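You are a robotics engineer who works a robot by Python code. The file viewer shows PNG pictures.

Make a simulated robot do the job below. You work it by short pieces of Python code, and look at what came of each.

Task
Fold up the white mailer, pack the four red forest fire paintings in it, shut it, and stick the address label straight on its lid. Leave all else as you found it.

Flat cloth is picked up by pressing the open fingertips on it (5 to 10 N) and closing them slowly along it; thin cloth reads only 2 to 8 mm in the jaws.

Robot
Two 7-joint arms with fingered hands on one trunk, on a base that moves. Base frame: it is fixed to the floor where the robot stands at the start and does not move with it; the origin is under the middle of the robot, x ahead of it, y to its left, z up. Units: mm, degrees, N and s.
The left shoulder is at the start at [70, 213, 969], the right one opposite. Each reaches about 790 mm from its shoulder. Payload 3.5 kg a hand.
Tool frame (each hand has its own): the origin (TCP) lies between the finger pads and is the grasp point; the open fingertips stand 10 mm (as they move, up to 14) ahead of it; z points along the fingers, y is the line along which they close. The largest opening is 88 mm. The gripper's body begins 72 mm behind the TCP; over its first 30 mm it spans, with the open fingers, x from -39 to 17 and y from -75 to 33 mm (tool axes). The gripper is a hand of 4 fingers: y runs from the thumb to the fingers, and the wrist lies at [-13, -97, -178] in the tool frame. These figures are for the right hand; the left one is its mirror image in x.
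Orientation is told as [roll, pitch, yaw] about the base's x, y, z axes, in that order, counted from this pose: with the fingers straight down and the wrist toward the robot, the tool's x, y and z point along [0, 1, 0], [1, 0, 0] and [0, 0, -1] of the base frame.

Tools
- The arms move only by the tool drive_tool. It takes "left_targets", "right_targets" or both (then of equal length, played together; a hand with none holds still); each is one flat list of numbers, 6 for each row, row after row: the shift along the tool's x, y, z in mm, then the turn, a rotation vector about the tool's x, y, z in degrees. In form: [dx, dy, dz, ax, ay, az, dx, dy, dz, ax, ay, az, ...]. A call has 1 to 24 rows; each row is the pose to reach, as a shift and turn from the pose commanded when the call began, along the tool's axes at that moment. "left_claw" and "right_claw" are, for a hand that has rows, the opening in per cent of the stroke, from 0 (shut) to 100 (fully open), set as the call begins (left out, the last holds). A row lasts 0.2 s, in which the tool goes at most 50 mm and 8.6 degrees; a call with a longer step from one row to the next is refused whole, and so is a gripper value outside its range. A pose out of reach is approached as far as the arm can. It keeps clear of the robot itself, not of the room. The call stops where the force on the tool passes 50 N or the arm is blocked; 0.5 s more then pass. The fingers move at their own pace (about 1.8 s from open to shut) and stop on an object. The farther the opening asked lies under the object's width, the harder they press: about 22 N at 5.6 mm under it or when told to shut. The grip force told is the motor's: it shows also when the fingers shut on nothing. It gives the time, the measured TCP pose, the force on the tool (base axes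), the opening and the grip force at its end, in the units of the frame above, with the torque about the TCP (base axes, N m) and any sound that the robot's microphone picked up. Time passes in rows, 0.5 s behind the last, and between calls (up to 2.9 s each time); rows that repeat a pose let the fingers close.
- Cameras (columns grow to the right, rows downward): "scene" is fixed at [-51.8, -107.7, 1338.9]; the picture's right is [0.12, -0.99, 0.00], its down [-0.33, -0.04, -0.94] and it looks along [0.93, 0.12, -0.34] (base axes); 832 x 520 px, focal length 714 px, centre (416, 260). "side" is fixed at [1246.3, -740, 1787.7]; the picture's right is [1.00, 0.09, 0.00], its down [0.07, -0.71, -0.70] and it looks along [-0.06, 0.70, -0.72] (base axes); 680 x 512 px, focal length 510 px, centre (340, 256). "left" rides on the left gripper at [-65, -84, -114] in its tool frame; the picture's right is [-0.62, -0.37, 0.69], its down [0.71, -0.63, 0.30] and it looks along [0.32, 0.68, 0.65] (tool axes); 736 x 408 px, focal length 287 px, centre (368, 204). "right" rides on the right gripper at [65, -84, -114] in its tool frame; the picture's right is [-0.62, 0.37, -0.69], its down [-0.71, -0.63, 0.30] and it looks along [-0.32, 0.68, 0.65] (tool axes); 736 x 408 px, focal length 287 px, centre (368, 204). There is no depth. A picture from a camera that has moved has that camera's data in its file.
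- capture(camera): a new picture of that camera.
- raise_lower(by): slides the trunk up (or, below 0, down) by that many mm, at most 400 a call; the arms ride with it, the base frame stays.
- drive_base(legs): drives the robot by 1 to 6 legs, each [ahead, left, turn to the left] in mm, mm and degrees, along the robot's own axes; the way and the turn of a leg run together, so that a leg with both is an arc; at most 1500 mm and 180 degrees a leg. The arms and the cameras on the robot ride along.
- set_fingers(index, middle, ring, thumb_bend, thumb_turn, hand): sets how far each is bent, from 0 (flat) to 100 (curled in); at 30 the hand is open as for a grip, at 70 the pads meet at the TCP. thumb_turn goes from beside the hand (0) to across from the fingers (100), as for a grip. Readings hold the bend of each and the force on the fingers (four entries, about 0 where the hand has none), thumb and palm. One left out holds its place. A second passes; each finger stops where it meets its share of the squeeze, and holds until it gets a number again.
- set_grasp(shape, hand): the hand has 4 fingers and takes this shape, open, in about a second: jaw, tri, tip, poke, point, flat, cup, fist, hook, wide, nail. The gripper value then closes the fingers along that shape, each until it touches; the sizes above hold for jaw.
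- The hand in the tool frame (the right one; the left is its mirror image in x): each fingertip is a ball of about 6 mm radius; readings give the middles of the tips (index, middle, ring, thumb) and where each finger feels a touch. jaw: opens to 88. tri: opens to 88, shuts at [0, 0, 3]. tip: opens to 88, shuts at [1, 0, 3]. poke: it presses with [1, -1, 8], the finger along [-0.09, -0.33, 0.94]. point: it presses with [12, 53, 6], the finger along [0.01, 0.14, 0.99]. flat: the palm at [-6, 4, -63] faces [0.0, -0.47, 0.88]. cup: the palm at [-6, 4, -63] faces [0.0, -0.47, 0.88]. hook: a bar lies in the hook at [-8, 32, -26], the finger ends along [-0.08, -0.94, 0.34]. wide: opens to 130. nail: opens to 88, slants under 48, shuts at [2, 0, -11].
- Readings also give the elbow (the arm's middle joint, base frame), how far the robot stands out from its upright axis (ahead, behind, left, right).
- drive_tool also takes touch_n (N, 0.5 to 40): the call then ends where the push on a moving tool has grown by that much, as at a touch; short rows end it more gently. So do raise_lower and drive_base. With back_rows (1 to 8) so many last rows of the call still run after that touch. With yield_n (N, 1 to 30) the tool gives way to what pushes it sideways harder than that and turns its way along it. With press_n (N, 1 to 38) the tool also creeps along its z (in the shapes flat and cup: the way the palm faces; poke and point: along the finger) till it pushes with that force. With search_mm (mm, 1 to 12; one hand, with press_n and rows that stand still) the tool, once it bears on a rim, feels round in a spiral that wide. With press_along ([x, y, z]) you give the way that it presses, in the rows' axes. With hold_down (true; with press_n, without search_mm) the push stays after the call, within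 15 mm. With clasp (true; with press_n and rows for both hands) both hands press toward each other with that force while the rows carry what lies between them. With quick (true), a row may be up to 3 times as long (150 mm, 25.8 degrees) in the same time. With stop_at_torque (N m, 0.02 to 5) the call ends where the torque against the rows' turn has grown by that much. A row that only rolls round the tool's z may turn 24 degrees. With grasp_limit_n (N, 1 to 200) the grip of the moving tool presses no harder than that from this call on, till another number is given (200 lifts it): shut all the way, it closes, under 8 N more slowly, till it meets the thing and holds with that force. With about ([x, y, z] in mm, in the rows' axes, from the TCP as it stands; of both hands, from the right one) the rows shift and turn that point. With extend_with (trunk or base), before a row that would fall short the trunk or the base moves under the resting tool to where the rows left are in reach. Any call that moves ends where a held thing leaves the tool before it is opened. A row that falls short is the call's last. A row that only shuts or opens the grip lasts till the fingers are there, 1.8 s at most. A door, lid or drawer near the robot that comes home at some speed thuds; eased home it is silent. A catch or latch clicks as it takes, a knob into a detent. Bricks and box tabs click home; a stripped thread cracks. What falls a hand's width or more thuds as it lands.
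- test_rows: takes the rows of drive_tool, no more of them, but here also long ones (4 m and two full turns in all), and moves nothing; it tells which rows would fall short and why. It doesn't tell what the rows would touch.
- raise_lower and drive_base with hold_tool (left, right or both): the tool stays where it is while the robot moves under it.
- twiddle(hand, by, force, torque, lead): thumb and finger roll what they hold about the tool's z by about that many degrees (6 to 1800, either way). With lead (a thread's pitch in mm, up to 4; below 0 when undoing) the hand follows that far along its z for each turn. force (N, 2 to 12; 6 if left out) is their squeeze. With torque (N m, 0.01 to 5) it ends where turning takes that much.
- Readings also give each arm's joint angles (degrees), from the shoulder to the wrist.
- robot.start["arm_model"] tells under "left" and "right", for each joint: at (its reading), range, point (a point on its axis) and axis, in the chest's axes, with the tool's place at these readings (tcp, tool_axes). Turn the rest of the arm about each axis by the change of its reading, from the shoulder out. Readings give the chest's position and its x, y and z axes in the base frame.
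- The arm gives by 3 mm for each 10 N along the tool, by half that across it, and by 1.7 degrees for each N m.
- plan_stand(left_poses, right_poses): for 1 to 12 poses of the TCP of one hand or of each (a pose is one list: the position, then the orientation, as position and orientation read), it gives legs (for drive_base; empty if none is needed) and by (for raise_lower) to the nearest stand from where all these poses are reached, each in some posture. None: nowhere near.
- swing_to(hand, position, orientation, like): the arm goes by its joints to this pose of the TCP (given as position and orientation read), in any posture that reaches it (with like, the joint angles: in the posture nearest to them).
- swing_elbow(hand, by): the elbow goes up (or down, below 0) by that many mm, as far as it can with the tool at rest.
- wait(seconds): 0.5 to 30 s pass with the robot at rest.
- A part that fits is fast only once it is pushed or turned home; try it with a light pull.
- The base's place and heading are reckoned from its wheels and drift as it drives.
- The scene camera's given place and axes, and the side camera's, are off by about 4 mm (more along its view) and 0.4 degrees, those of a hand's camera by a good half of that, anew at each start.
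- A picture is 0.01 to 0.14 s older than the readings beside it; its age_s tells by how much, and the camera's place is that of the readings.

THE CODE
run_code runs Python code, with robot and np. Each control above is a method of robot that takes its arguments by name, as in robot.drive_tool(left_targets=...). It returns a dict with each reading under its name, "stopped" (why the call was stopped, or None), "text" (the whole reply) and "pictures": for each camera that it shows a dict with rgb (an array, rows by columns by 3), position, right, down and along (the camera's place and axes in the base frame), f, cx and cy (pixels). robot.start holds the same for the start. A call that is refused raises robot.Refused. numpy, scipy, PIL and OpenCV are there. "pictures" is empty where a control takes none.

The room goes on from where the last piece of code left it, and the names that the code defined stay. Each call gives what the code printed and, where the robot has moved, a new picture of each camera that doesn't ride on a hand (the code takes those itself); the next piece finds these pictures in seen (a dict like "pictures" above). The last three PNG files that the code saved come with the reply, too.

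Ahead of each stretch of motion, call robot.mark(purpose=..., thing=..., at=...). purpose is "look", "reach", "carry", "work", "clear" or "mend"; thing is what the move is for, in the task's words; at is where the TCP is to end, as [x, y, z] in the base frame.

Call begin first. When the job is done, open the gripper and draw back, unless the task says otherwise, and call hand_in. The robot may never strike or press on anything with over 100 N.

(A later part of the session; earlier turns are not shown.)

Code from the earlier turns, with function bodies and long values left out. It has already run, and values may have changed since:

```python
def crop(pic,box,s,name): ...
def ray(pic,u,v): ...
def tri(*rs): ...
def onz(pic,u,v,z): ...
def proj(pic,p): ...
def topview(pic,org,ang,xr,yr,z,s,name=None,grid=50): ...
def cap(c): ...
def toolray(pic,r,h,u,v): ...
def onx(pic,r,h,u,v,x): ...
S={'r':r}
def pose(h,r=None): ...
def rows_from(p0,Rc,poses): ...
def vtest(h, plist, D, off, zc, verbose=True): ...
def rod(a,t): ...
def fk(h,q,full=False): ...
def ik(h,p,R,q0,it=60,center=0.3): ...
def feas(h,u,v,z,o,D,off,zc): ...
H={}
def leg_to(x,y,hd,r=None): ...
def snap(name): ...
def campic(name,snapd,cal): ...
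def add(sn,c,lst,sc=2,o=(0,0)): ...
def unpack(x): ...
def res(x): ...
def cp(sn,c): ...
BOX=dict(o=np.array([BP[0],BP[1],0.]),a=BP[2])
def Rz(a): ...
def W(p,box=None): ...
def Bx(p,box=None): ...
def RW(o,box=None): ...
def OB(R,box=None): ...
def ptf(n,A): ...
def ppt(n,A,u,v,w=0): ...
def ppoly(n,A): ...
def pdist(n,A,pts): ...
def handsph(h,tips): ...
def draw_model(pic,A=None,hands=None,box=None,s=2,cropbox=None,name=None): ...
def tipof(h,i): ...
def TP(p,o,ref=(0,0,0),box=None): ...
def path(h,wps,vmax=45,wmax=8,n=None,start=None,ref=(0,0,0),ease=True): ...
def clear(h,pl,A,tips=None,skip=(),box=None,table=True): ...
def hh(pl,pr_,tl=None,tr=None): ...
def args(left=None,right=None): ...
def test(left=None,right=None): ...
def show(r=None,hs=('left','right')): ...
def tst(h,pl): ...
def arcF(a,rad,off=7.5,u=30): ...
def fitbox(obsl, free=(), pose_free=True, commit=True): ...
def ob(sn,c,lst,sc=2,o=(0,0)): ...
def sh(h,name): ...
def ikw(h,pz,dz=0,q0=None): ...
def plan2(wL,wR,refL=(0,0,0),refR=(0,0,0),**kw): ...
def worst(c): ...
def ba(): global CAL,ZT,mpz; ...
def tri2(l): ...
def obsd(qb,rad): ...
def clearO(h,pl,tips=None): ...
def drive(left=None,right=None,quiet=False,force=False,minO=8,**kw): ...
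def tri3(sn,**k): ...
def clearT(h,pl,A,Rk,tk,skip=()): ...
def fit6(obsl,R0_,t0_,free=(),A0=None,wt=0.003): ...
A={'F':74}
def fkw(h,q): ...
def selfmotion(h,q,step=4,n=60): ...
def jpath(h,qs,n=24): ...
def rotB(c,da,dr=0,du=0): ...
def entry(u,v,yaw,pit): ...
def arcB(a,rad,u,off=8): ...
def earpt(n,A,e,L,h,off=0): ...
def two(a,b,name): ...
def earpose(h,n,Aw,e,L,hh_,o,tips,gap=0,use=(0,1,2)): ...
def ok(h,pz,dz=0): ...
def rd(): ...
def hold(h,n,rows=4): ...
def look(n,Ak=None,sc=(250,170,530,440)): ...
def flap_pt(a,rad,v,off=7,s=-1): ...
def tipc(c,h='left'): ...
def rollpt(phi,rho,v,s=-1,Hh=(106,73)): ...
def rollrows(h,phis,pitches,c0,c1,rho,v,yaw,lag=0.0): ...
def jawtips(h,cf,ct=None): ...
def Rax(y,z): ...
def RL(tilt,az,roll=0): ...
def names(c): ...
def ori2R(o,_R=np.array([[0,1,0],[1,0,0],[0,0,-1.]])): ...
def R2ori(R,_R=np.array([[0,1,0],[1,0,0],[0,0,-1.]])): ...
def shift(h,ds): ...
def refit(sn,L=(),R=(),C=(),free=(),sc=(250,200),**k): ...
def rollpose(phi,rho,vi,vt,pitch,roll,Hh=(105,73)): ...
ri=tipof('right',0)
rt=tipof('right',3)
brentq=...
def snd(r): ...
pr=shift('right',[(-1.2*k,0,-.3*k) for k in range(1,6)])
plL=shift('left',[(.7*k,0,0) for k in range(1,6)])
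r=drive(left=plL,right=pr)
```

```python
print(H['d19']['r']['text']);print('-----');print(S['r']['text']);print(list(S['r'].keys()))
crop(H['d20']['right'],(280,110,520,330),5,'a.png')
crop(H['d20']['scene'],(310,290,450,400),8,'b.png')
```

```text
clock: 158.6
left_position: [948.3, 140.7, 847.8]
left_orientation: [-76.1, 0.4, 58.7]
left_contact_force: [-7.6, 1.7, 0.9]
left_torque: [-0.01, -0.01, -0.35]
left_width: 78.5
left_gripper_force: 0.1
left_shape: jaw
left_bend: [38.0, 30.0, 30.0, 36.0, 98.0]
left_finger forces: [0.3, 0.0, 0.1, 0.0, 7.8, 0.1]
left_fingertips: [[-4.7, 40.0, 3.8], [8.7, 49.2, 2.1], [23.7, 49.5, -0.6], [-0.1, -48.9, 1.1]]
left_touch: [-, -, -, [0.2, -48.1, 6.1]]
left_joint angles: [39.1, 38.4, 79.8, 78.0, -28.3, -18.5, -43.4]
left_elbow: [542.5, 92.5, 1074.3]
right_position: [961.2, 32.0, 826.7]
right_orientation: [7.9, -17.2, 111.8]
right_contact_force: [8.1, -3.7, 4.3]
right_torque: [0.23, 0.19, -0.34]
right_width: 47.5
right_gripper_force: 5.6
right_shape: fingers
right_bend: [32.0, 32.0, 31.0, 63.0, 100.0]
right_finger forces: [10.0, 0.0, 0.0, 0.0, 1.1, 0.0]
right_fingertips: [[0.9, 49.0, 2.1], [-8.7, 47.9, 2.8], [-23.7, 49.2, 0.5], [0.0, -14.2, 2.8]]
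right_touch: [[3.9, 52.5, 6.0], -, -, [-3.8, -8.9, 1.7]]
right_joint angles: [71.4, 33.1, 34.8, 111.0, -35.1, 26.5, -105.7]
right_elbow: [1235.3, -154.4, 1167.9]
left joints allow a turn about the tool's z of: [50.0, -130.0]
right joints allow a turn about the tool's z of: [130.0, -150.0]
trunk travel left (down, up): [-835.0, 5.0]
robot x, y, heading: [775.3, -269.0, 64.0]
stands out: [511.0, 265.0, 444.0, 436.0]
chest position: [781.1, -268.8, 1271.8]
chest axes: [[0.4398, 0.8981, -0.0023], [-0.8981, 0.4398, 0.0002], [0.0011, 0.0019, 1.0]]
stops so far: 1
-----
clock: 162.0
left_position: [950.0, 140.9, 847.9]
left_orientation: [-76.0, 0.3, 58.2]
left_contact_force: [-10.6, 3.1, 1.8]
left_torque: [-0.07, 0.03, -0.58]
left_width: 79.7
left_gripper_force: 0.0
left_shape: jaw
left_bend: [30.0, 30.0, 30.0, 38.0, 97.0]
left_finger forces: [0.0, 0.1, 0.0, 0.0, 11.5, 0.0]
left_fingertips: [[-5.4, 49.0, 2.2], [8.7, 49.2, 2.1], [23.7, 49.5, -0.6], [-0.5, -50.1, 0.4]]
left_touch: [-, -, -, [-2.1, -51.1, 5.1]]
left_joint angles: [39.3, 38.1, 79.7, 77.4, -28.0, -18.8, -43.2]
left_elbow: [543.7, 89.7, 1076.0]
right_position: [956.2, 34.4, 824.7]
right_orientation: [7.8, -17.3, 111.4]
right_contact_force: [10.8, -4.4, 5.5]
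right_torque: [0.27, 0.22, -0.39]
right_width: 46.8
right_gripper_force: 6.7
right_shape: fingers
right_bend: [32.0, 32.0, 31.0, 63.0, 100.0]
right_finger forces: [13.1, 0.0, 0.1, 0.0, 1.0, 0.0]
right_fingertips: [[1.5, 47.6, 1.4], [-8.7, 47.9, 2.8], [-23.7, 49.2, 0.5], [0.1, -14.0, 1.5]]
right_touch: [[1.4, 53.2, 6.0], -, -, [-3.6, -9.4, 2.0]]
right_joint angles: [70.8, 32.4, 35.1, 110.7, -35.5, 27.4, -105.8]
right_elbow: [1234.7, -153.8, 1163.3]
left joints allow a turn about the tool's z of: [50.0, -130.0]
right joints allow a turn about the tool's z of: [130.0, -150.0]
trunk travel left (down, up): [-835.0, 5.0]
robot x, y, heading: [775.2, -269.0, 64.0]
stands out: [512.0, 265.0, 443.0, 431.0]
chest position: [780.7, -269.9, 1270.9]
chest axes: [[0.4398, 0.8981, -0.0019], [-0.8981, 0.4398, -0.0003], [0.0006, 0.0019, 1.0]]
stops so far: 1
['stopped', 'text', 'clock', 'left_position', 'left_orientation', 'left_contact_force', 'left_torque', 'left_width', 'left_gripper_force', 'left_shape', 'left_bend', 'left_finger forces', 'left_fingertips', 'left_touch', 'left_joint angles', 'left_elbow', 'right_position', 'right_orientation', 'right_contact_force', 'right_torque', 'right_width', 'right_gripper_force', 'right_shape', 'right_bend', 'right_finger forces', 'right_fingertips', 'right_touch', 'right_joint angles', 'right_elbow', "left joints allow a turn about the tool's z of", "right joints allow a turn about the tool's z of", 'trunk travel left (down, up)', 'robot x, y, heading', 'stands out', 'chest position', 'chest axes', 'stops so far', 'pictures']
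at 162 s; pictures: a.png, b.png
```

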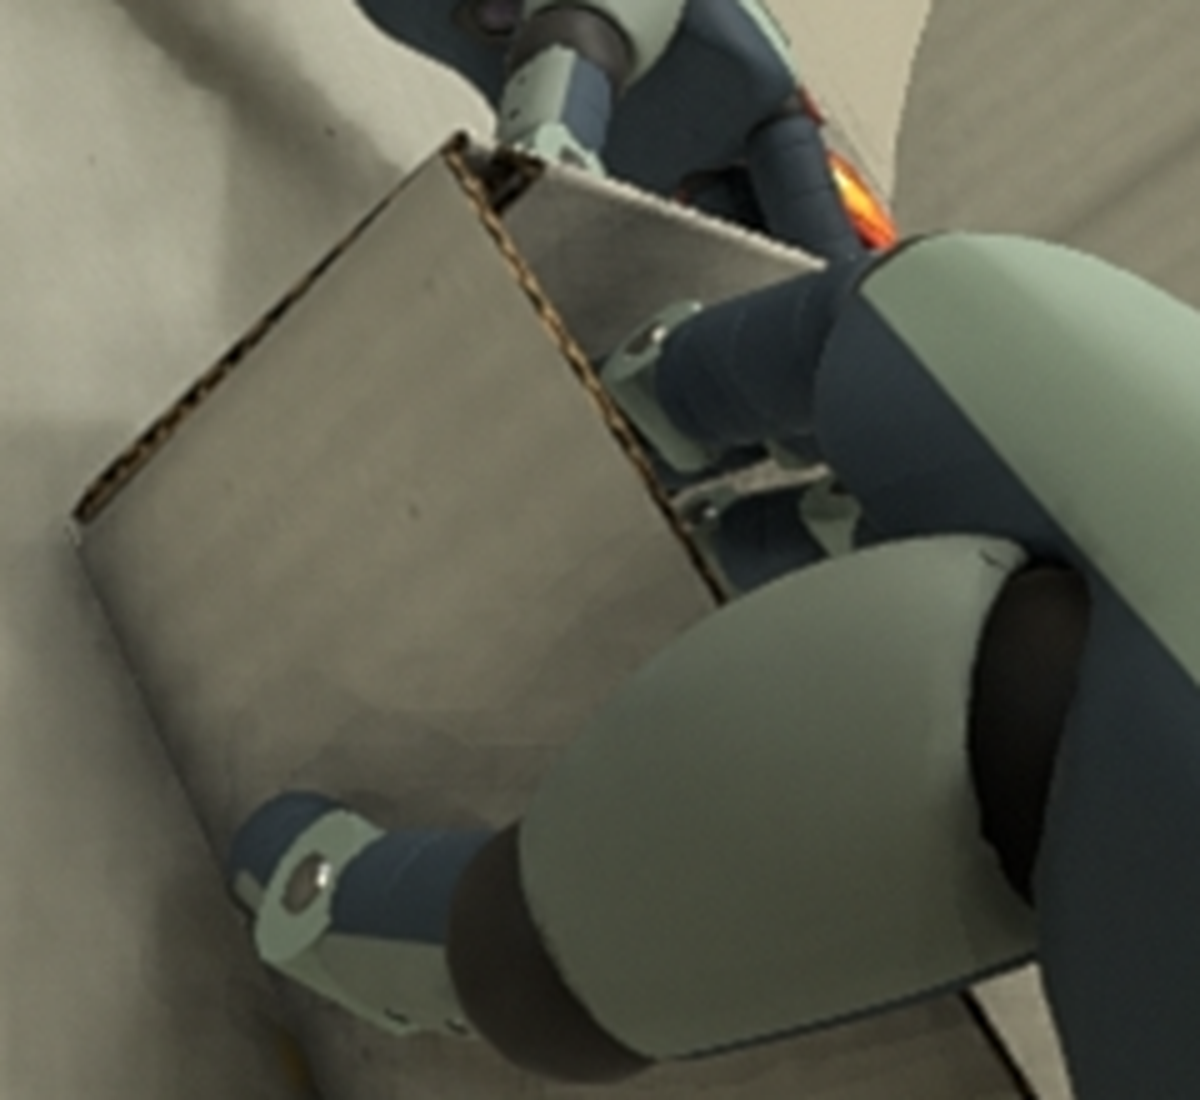

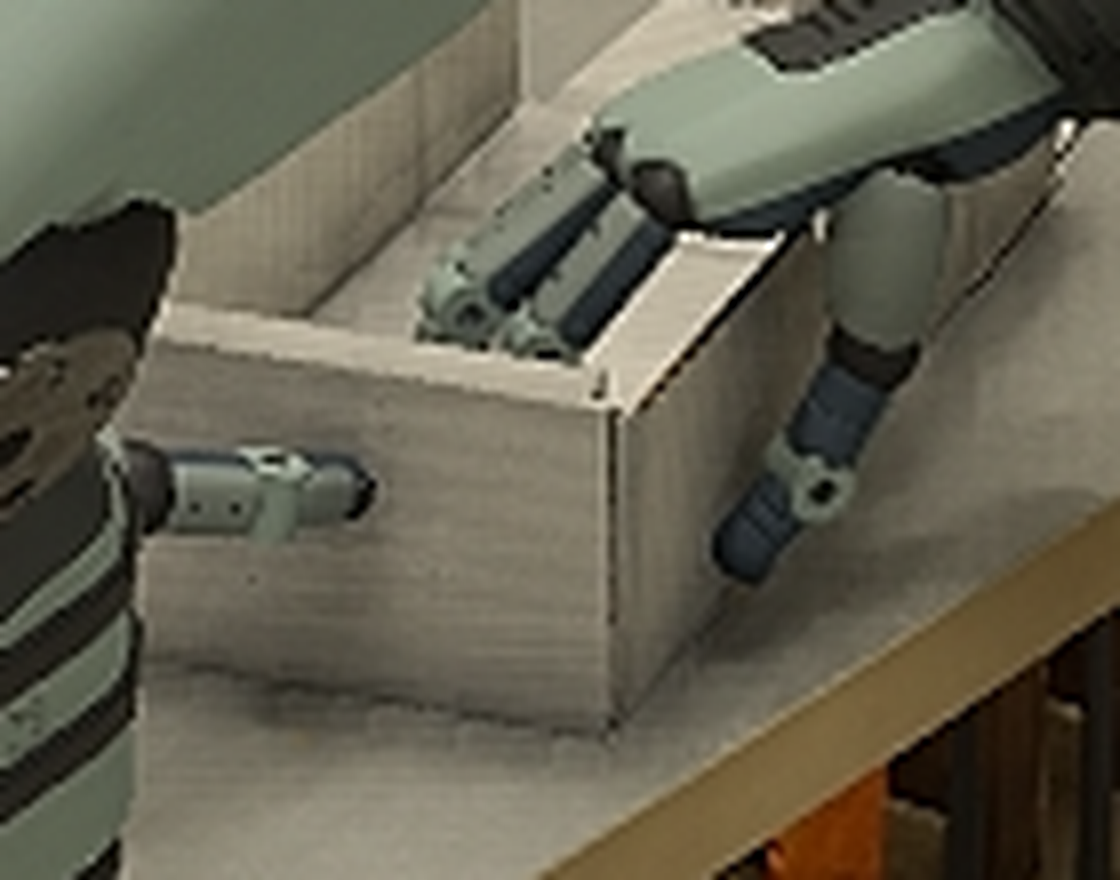

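```python
pr=shift('right',[(3*k,0,.8*k) for k in range(1,7)])
plL=shift('left',[(-1*min(k,5),0,0) for k in range(1,7)])
r=drive(left=plL,right=pr);snd(r)
look('d21',dict(A,tl=88,il=90,B=89),sc=(250,200,530,470))
```

```text
t 165.9 stopped None {}
left tcp [-101.9   37.    48.1] ori [-76.1   0.3 -17.3] F [-1.2 -0.2  0. ] w 77.9 ff [0.7, 0.0, 0.0, 0.1, 1.6, 0.1] 
   idx [-84.3  84.   52.2] th [-115.7   -7.8   48.6] q [ 39  38  80  78 -29 -18 -43]
right tcp [-56.9 -66.   29.7] ori [  7.9 -16.9  36.1] F [ 1.3 -0.6 -1.2] w 46.7 ff [1.9, 0.0, 0.1, 0.1, 0.2, 0.0] 
   idx [-88.7 -30.4  42.5] th [-50.9 -74.6  24.5] q [  73   34   34  112  -34   25 -105]
{'left_touch': [[-7.1, 37.6, -13.6], None, None, [-1.3, -45.4, 5.9]], 'right_touch': [[5.2, 53.3, 4.3], None, None, None], "left joints allow a turn about the tool's z of": [50.0, -130.0], "right joints allow a turn about the tool's z of": [130.0, -150.0], 'stops so far': 1}
SOUND: []
at 166 s; pictures: scene, side, a.png, b.png
```

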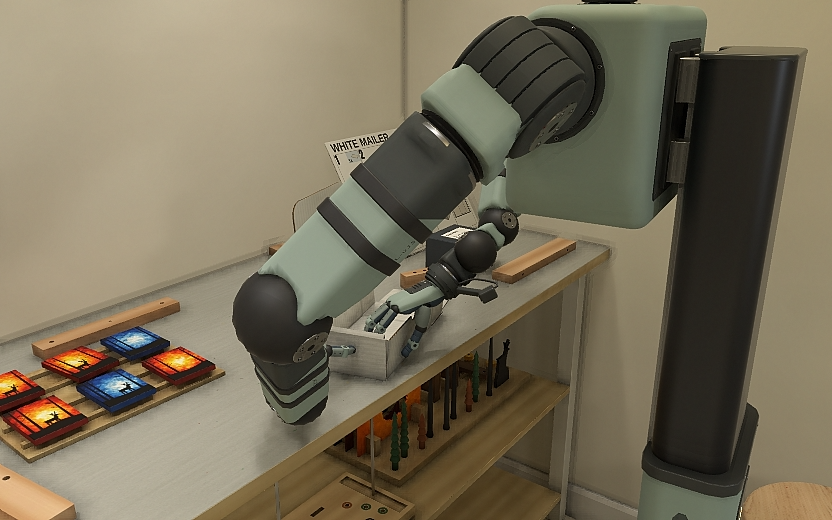

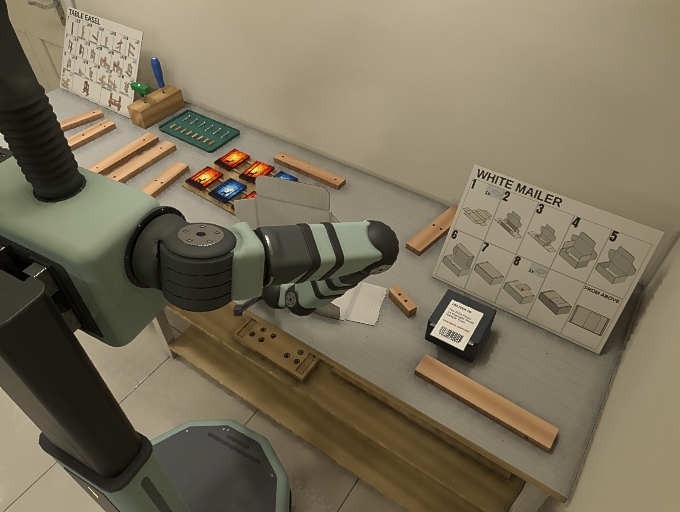

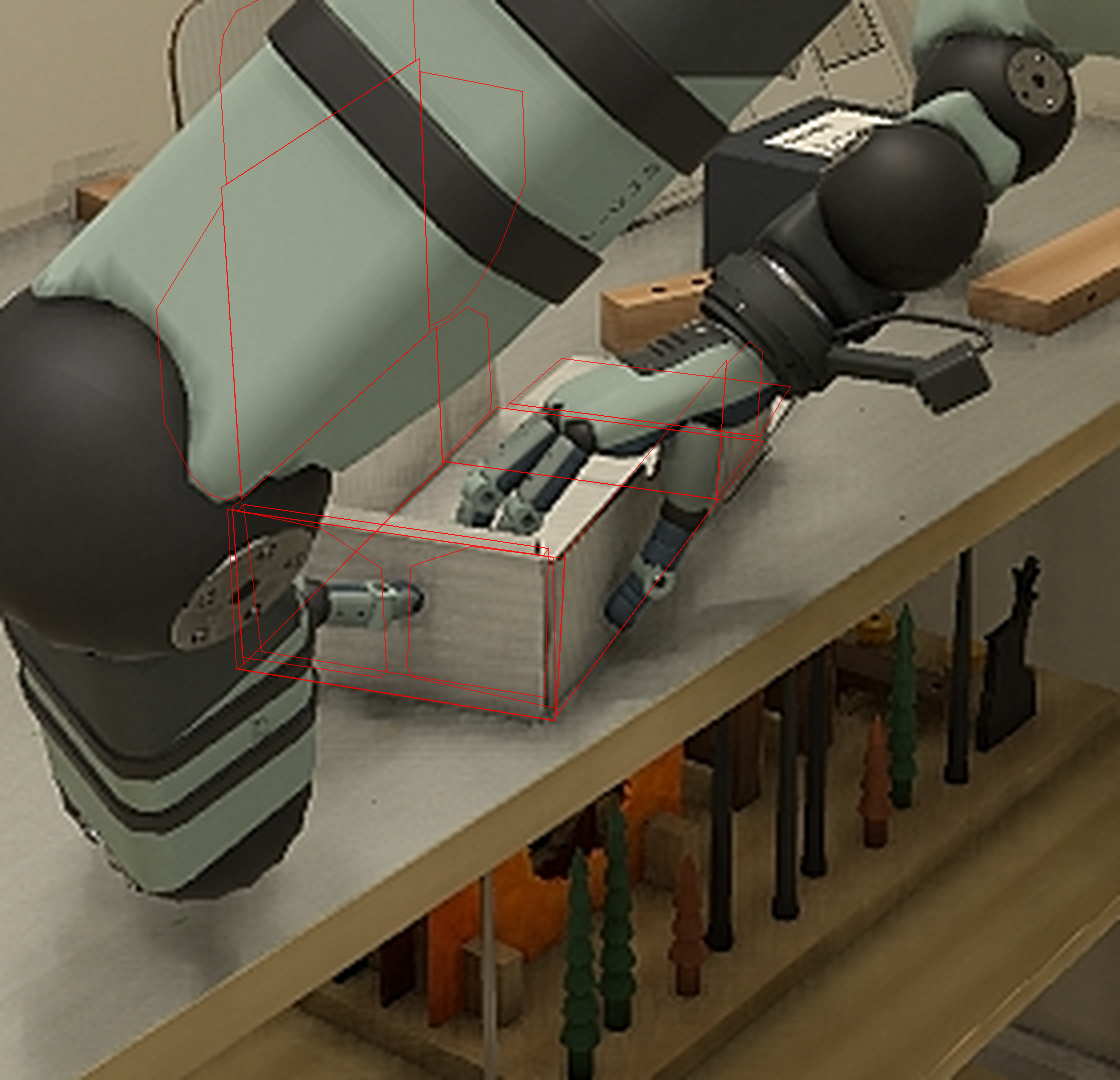

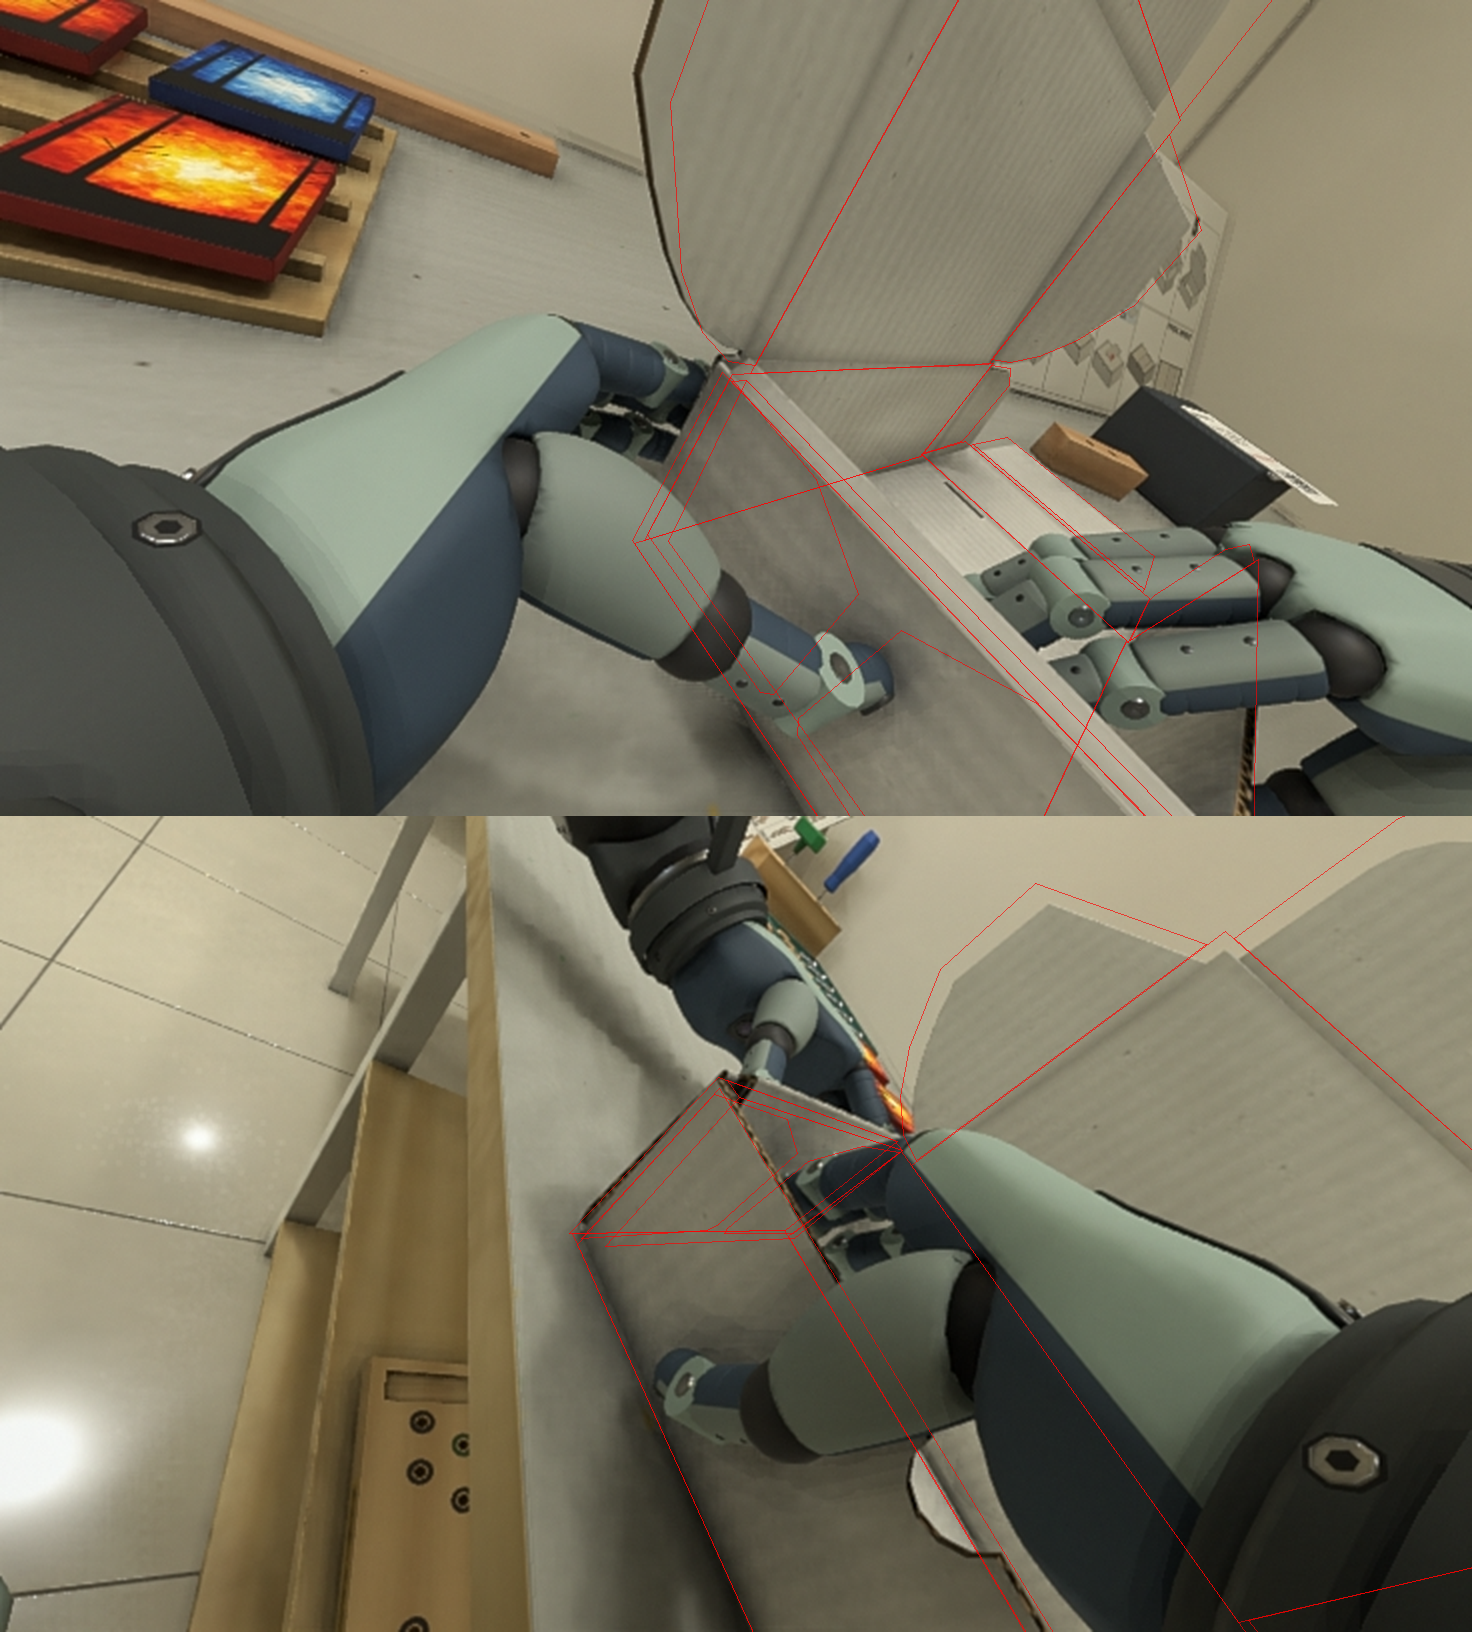

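```python
ri=tipof('right',0);rt=tipof('right',3)
A.update(F=88,B=86,tl=85,il=82)
pr=[]
for q_,pt_,ro in [((-90,-30,34),-11,9),((-93,-30,26),-5,10),((-98,-30,22),-2,10),((-104,-30,21),-2,10),((-110,-30,20.5),-2,10)]:
    y=brentq(lambda y:(Rz(BOX['a']).T@RW((ro,pt_,y))@(rt-ri))[1]+44.5,0,70)
    pz=TP(q_,(ro,pt_,y),ri);pr.append(pz)
    print(round(y),[Bx(pz[0]+pz[1]@np.array(t)).round().tolist() for t in S['r']['right_fingertips']],clear('right',[pz],dict(A,tl=90,il=90),skip=('idxT','midT','thT','idx')),clear('right',[pz],dict(A,tl=90,il=90),skip=('idxT','midT','thT')))
pr=path('right',pr,ref=ri,n=10);print(tst('right',pr))
```

```text
38 [[-90.0, -30.0, 34.0], [-81.0, -23.0, 31.0], [-68.0, -12.0, 31.0], [-50.0, -75.0, 22.0]] [(4, 'th', 'F')] [(4, 'th', 'F')]
39 [[-93.0, -30.0, 26.0], [-84.0, -23.0, 23.0], [-71.0, -12.0, 23.0], [-52.0, -75.0, 20.0]] [(3, 'th', 'F')] [(3, 'th', 'F')]
39 [[-98.0, -30.0, 22.0], [-89.0, -23.0, 19.0], [-76.0, -12.0, 19.0], [-56.0, -74.0, 19.0]] [(2, 'th', 'F')] [(1, 'idx', 'il')]
39 [[-104.0, -30.0, 21.0], [-95.0, -23.0, 18.0], [-82.0, -12.0, 18.0], [-62.0, -75.0, 18.0]] [(1, 'th', 'F')] [(-5, 'idx', 'il')]
39 [[-110.0, -30.0, 20.0], [-101.0, -23.0, 18.0], [-88.0, -12.0, 17.0], [-68.0, -74.0, 18.0]] [(-2, 'mid', 'il')] [(-8, 'idx', 'il')]
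every row is in reach
at 168 s; pictures: scene, side
```

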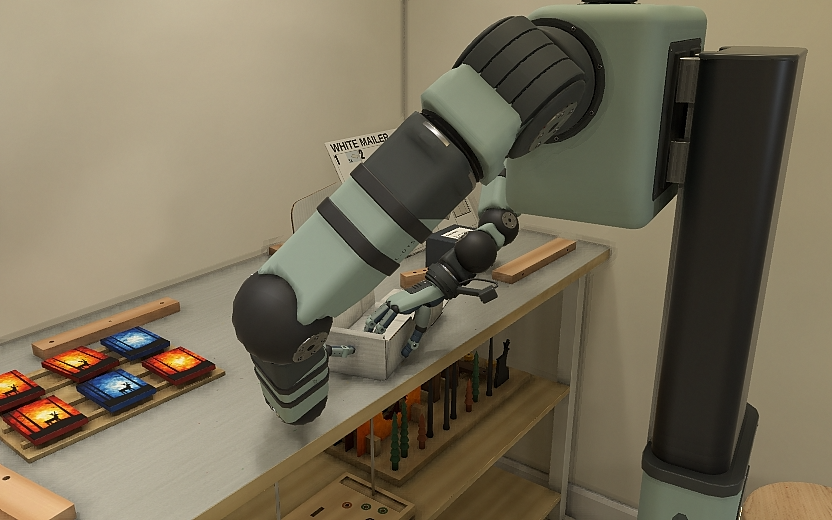

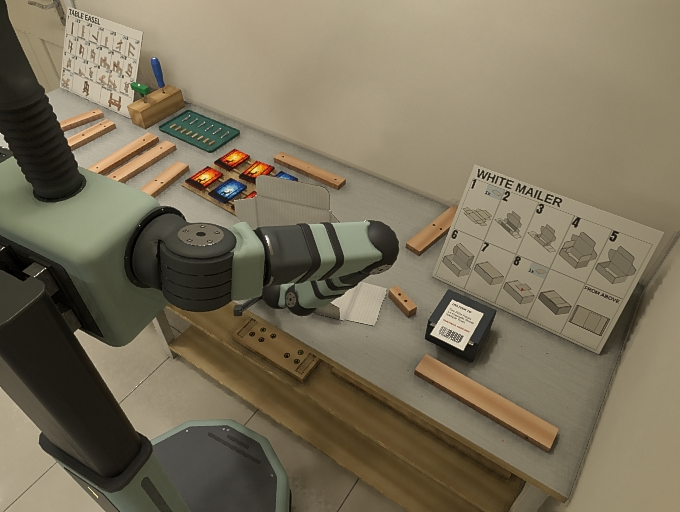

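```python
pr=[]
for q_,pt_,ro in [((-90,-30,35),-13,11),((-93,-30,28),-8,15),((-98,-30,24),-6,17),((-103,-30,23),-6,17),((-108,-30,22.5),-6,17)]:
    y=brentq(lambda y:(Rz(BOX['a']).T@RW((ro,pt_,y))@(rt-ri))[1]+44.5,0,70)
    pz=TP(q_,(ro,pt_,y),ri);pr.append(pz)
    print(round(y),[Bx(pz[0]+pz[1]@np.array(t)).round().tolist() for t in S['r']['right_fingertips']],clear('right',[pz],dict(A,tl=90,il=90),skip=('idxT','midT','thT','idx')),clear('right',[pz],dict(A,tl=90,il=90),skip=('idxT','midT','thT')))
pr=path('right',pr,ref=ri,n=10)
plL=shift('left',[(2*min(1,k/6),-5*min(1,k/3),0) for k in range(1,11)])
r=drive(left=plL,right=pr);snd(r)
look('d22',dict(A,tl=90,il=90,B=89),sc=(250,200,530,470))
```

```text
37 [[-90.0, -30.0, 35.0], [-81.0, -23.0, 32.0], [-68.0, -12.0, 31.0], [-51.0, -75.0, 21.0]] [(4, 'th', 'F')] [(4, 'th', 'F')]
38 [[-93.0, -30.0, 28.0], [-85.0, -23.0, 24.0], [-72.0, -12.0, 22.0], [-52.0, -75.0, 19.0]] [(2, 'th', 'F')] [(2, 'th', 'F')]
39 [[-98.0, -30.0, 24.0], [-90.0, -23.0, 20.0], [-77.0, -12.0, 17.0], [-57.0, -75.0, 17.0]] [(-2, 'th', 'F')] [(-2, 'th', 'F')]
39 [[-103.0, -30.0, 23.0], [-95.0, -23.0, 19.0], [-82.0, -12.0, 16.0], [-62.0, -75.0, 16.0]] [(-2, 'th', 'F')] [(-3, 'idx', 'il')]
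39 [[-108.0, -30.0, 22.0], [-100.0, -23.0, 18.0], [-87.0, -12.0, 16.0], [-67.0, -75.0, 15.0]] [(-2, 'th', 'F')] [(-8, 'idx', 'il')]
t 171.0 stopped stopped in row 3 (right hand): the held thing left the tool; the commanded pose is now the measured one {}
left tcp [-102.6   36.1   47.7] ori [-76.1   0.2 -17.3] F [-1.9  0.6 -0.9] w 75.5 ff [0.1, 0.0, 0.1, 0.1, 1.6, 0.1] 
   idx [-85.   83.1  51.9] th [-116.4   -8.7   48.1] q [ 39  38  80  78 -29 -18 -43]
right tcp [-56.3 -66.   29.4] ori [  8.8 -16.4  36.3] F [1.8 0.  0.2] w 47.5 ff [2.0, 0.0, 0.0, 0.1, 0.2, 0.0] 
   idx [-88.4 -30.5  41.8] th [-49.3 -75.8  24.4] q [  74   34   34  111  -33   24 -104]
{'left_touch': [None, None, None, [-3.2, -49.0, 6.2]], 'right_touch': [[5.8, 54.2, 6.3], None, None, None], "left joints allow a turn about the tool's z of": [50.0, -130.0], "right joints allow a turn about the tool's z of": [130.0, -150.0], 'stops so far': 1, 'stopped in row 3 (right hand)': 'the held thing left the tool; the commanded pose is now the measured one'}
SOUND: []
at 171 s; pictures: scene, side, a.png, b.png
```

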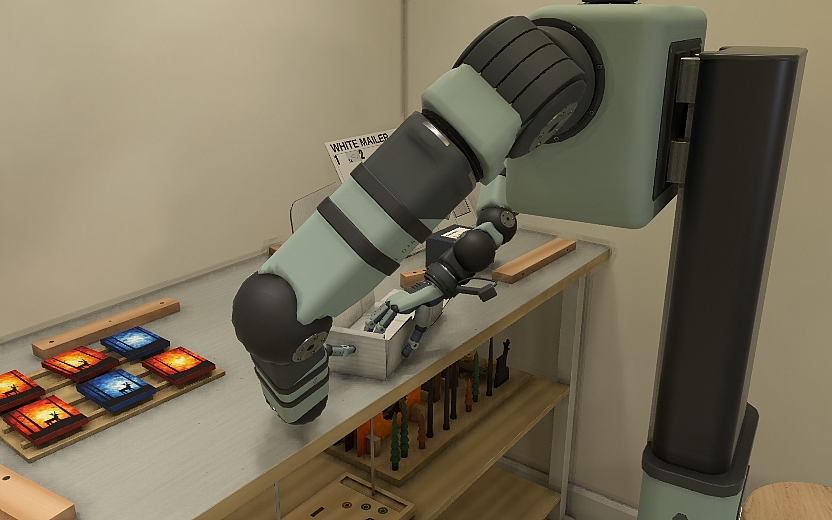

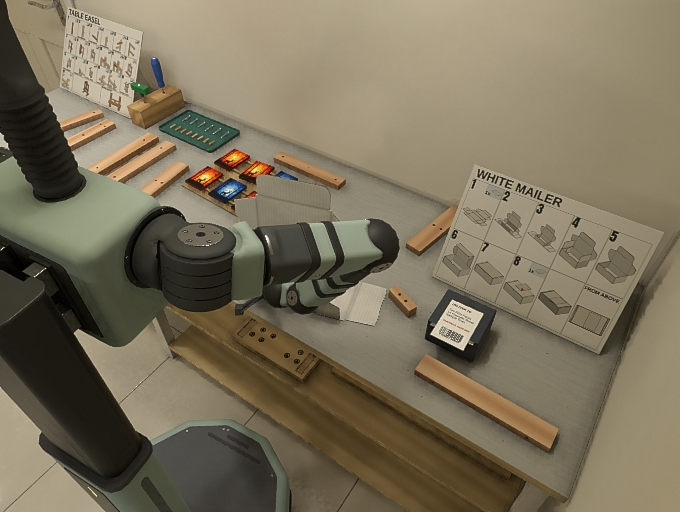

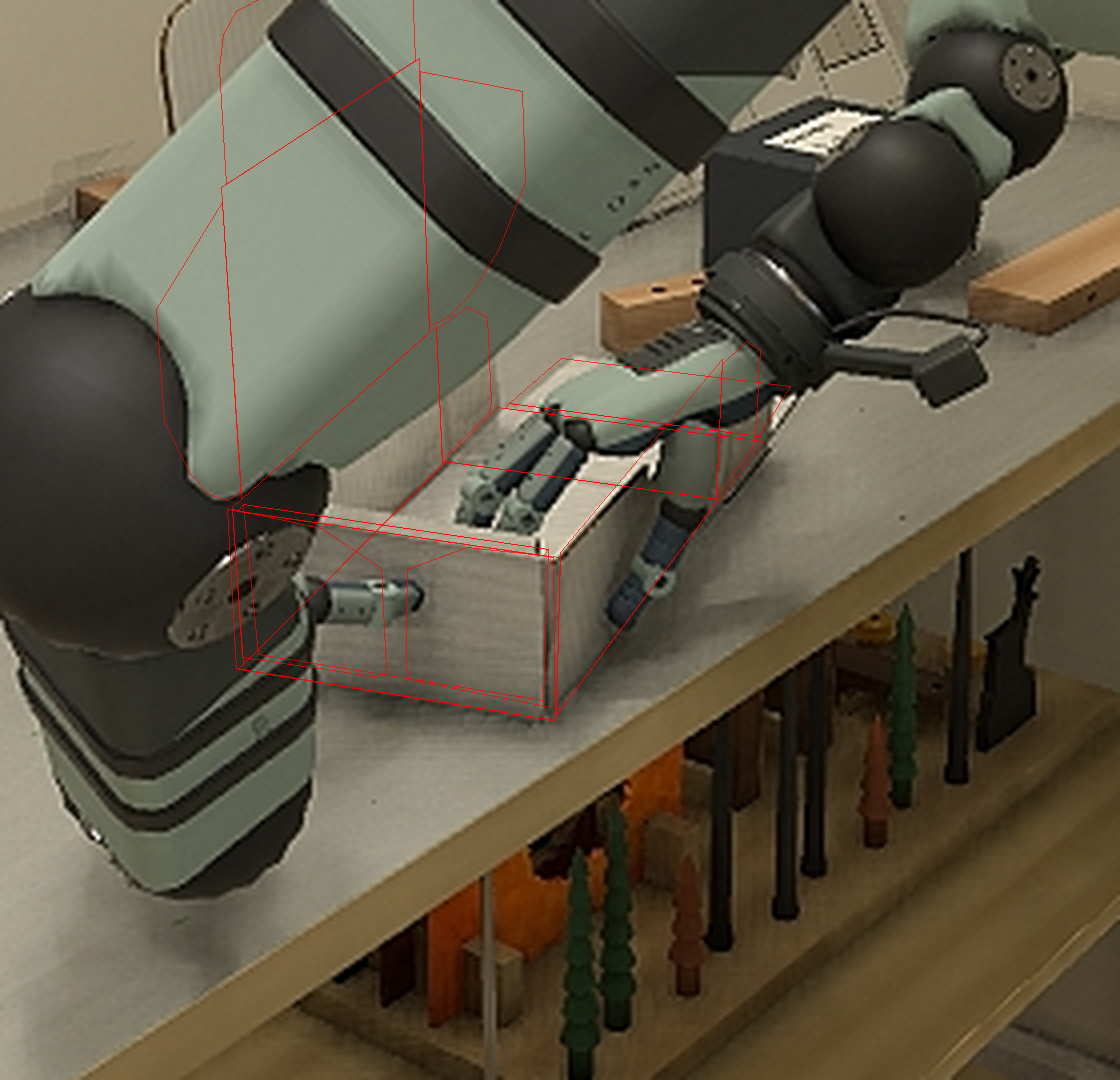

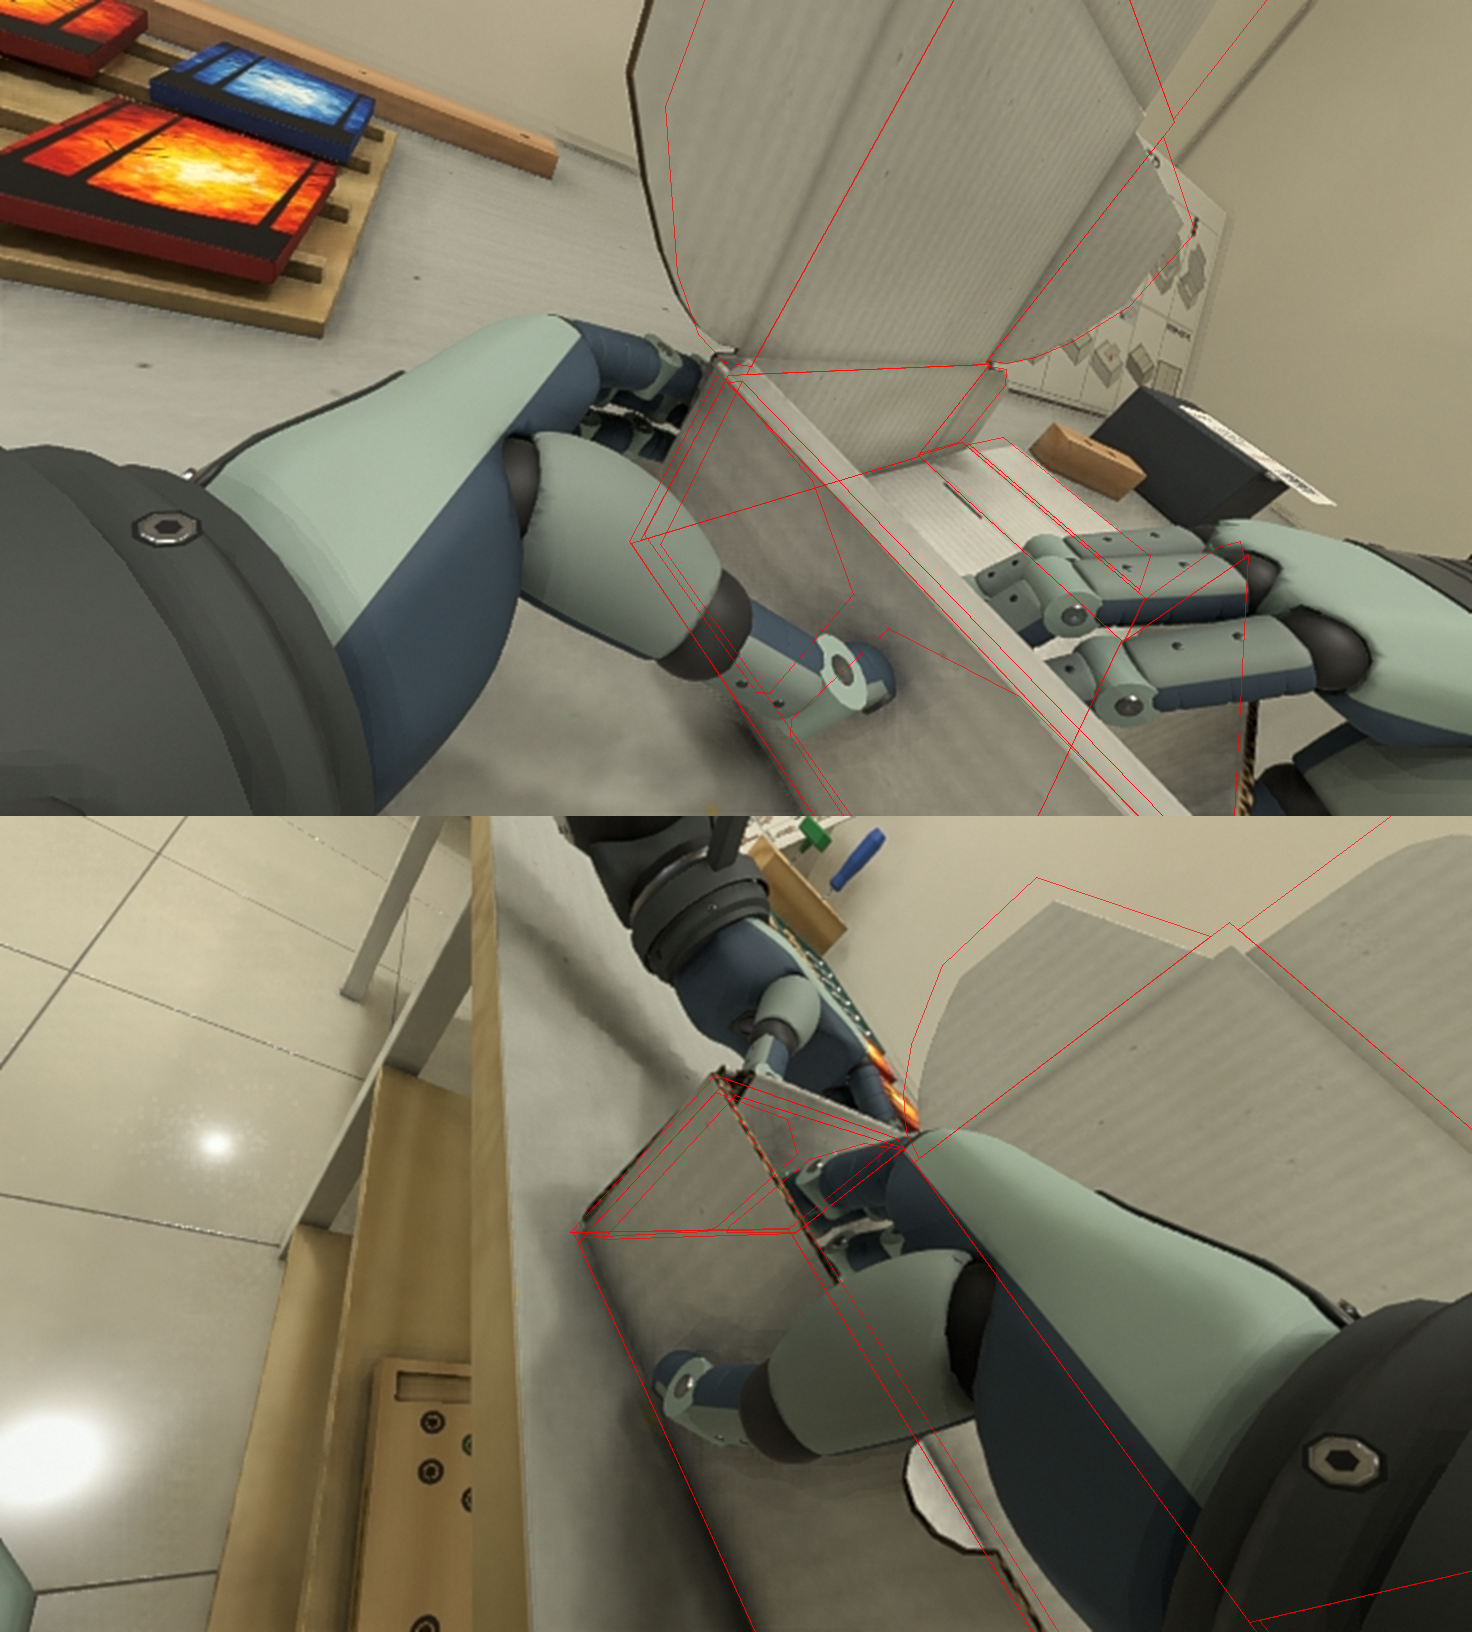

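```python
ri=tipof('right',0);rt=tipof('right',3)
pr=[]
for q_,pt_,ro in [((-90,-30,35),-13,11),((-93,-30,28),-9,14),((-98,-30,24),-8,16),((-103,-30,23),-8,16),((-108,-30,22.5),-8,16)]:
    y=brentq(lambda y:(Rz(BOX['a']).T@RW((ro,pt_,y))@(rt-ri))[1]+45.5,0,70)
    pr.append(TP(q_,(ro,pt_,y),ri))
pr=path('right',pr,ref=ri,n=10)
plL=shift('left',[(3*min(1,k/6),-5*min(1,k/3),0) for k in range(1,11)])
r=drive(left=plL,right=pr);snd(r)
look('d23',dict(A,tl=90,il=90,B=89),sc=(250,200,530,470))
```

```text
t 175.6 stopped None {}
left tcp [-106.1   33.4   48.1] ori [-76.    0.2 -17.3] F [-9.8  5.1  1. ] w 76.2 ff [5.0, 0.0, 0.0, 0.1, 8.5, 0.0] 
   idx [-89.1  75.7  52.1] th [-120.4  -13.5   48.4] q [ 39  39  79  79 -29 -18 -44]
right tcp [-69.9 -65.9  15.7] ori [15.8 -8.2 37.2] F [13.  -5.2  5.4] w 45.0 ff [11.2, 0.0, 0.0, 0.0, 5.3, 0.0] 
   idx [-98.2 -30.7  19.3] th [-61.1 -77.   11.5] q [ 78  29  35 107 -20  18 -86]
{'left_touch': [[-4.6, 40.2, 4.1], None, None, [-1.3, -51.3, 5.1]], 'right_touch': [[2.6, 51.2, 7.3], None, None, [1.3, -18.1, -58.9]], "left joints allow a turn about the tool's z of": [60.0, -160.0], "right joints allow a turn about the tool's z of": [50.0, -150.0], 'stops so far': 1}
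SOUND: []
at 176 s; pictures: scene, side, a.png, b.png
```

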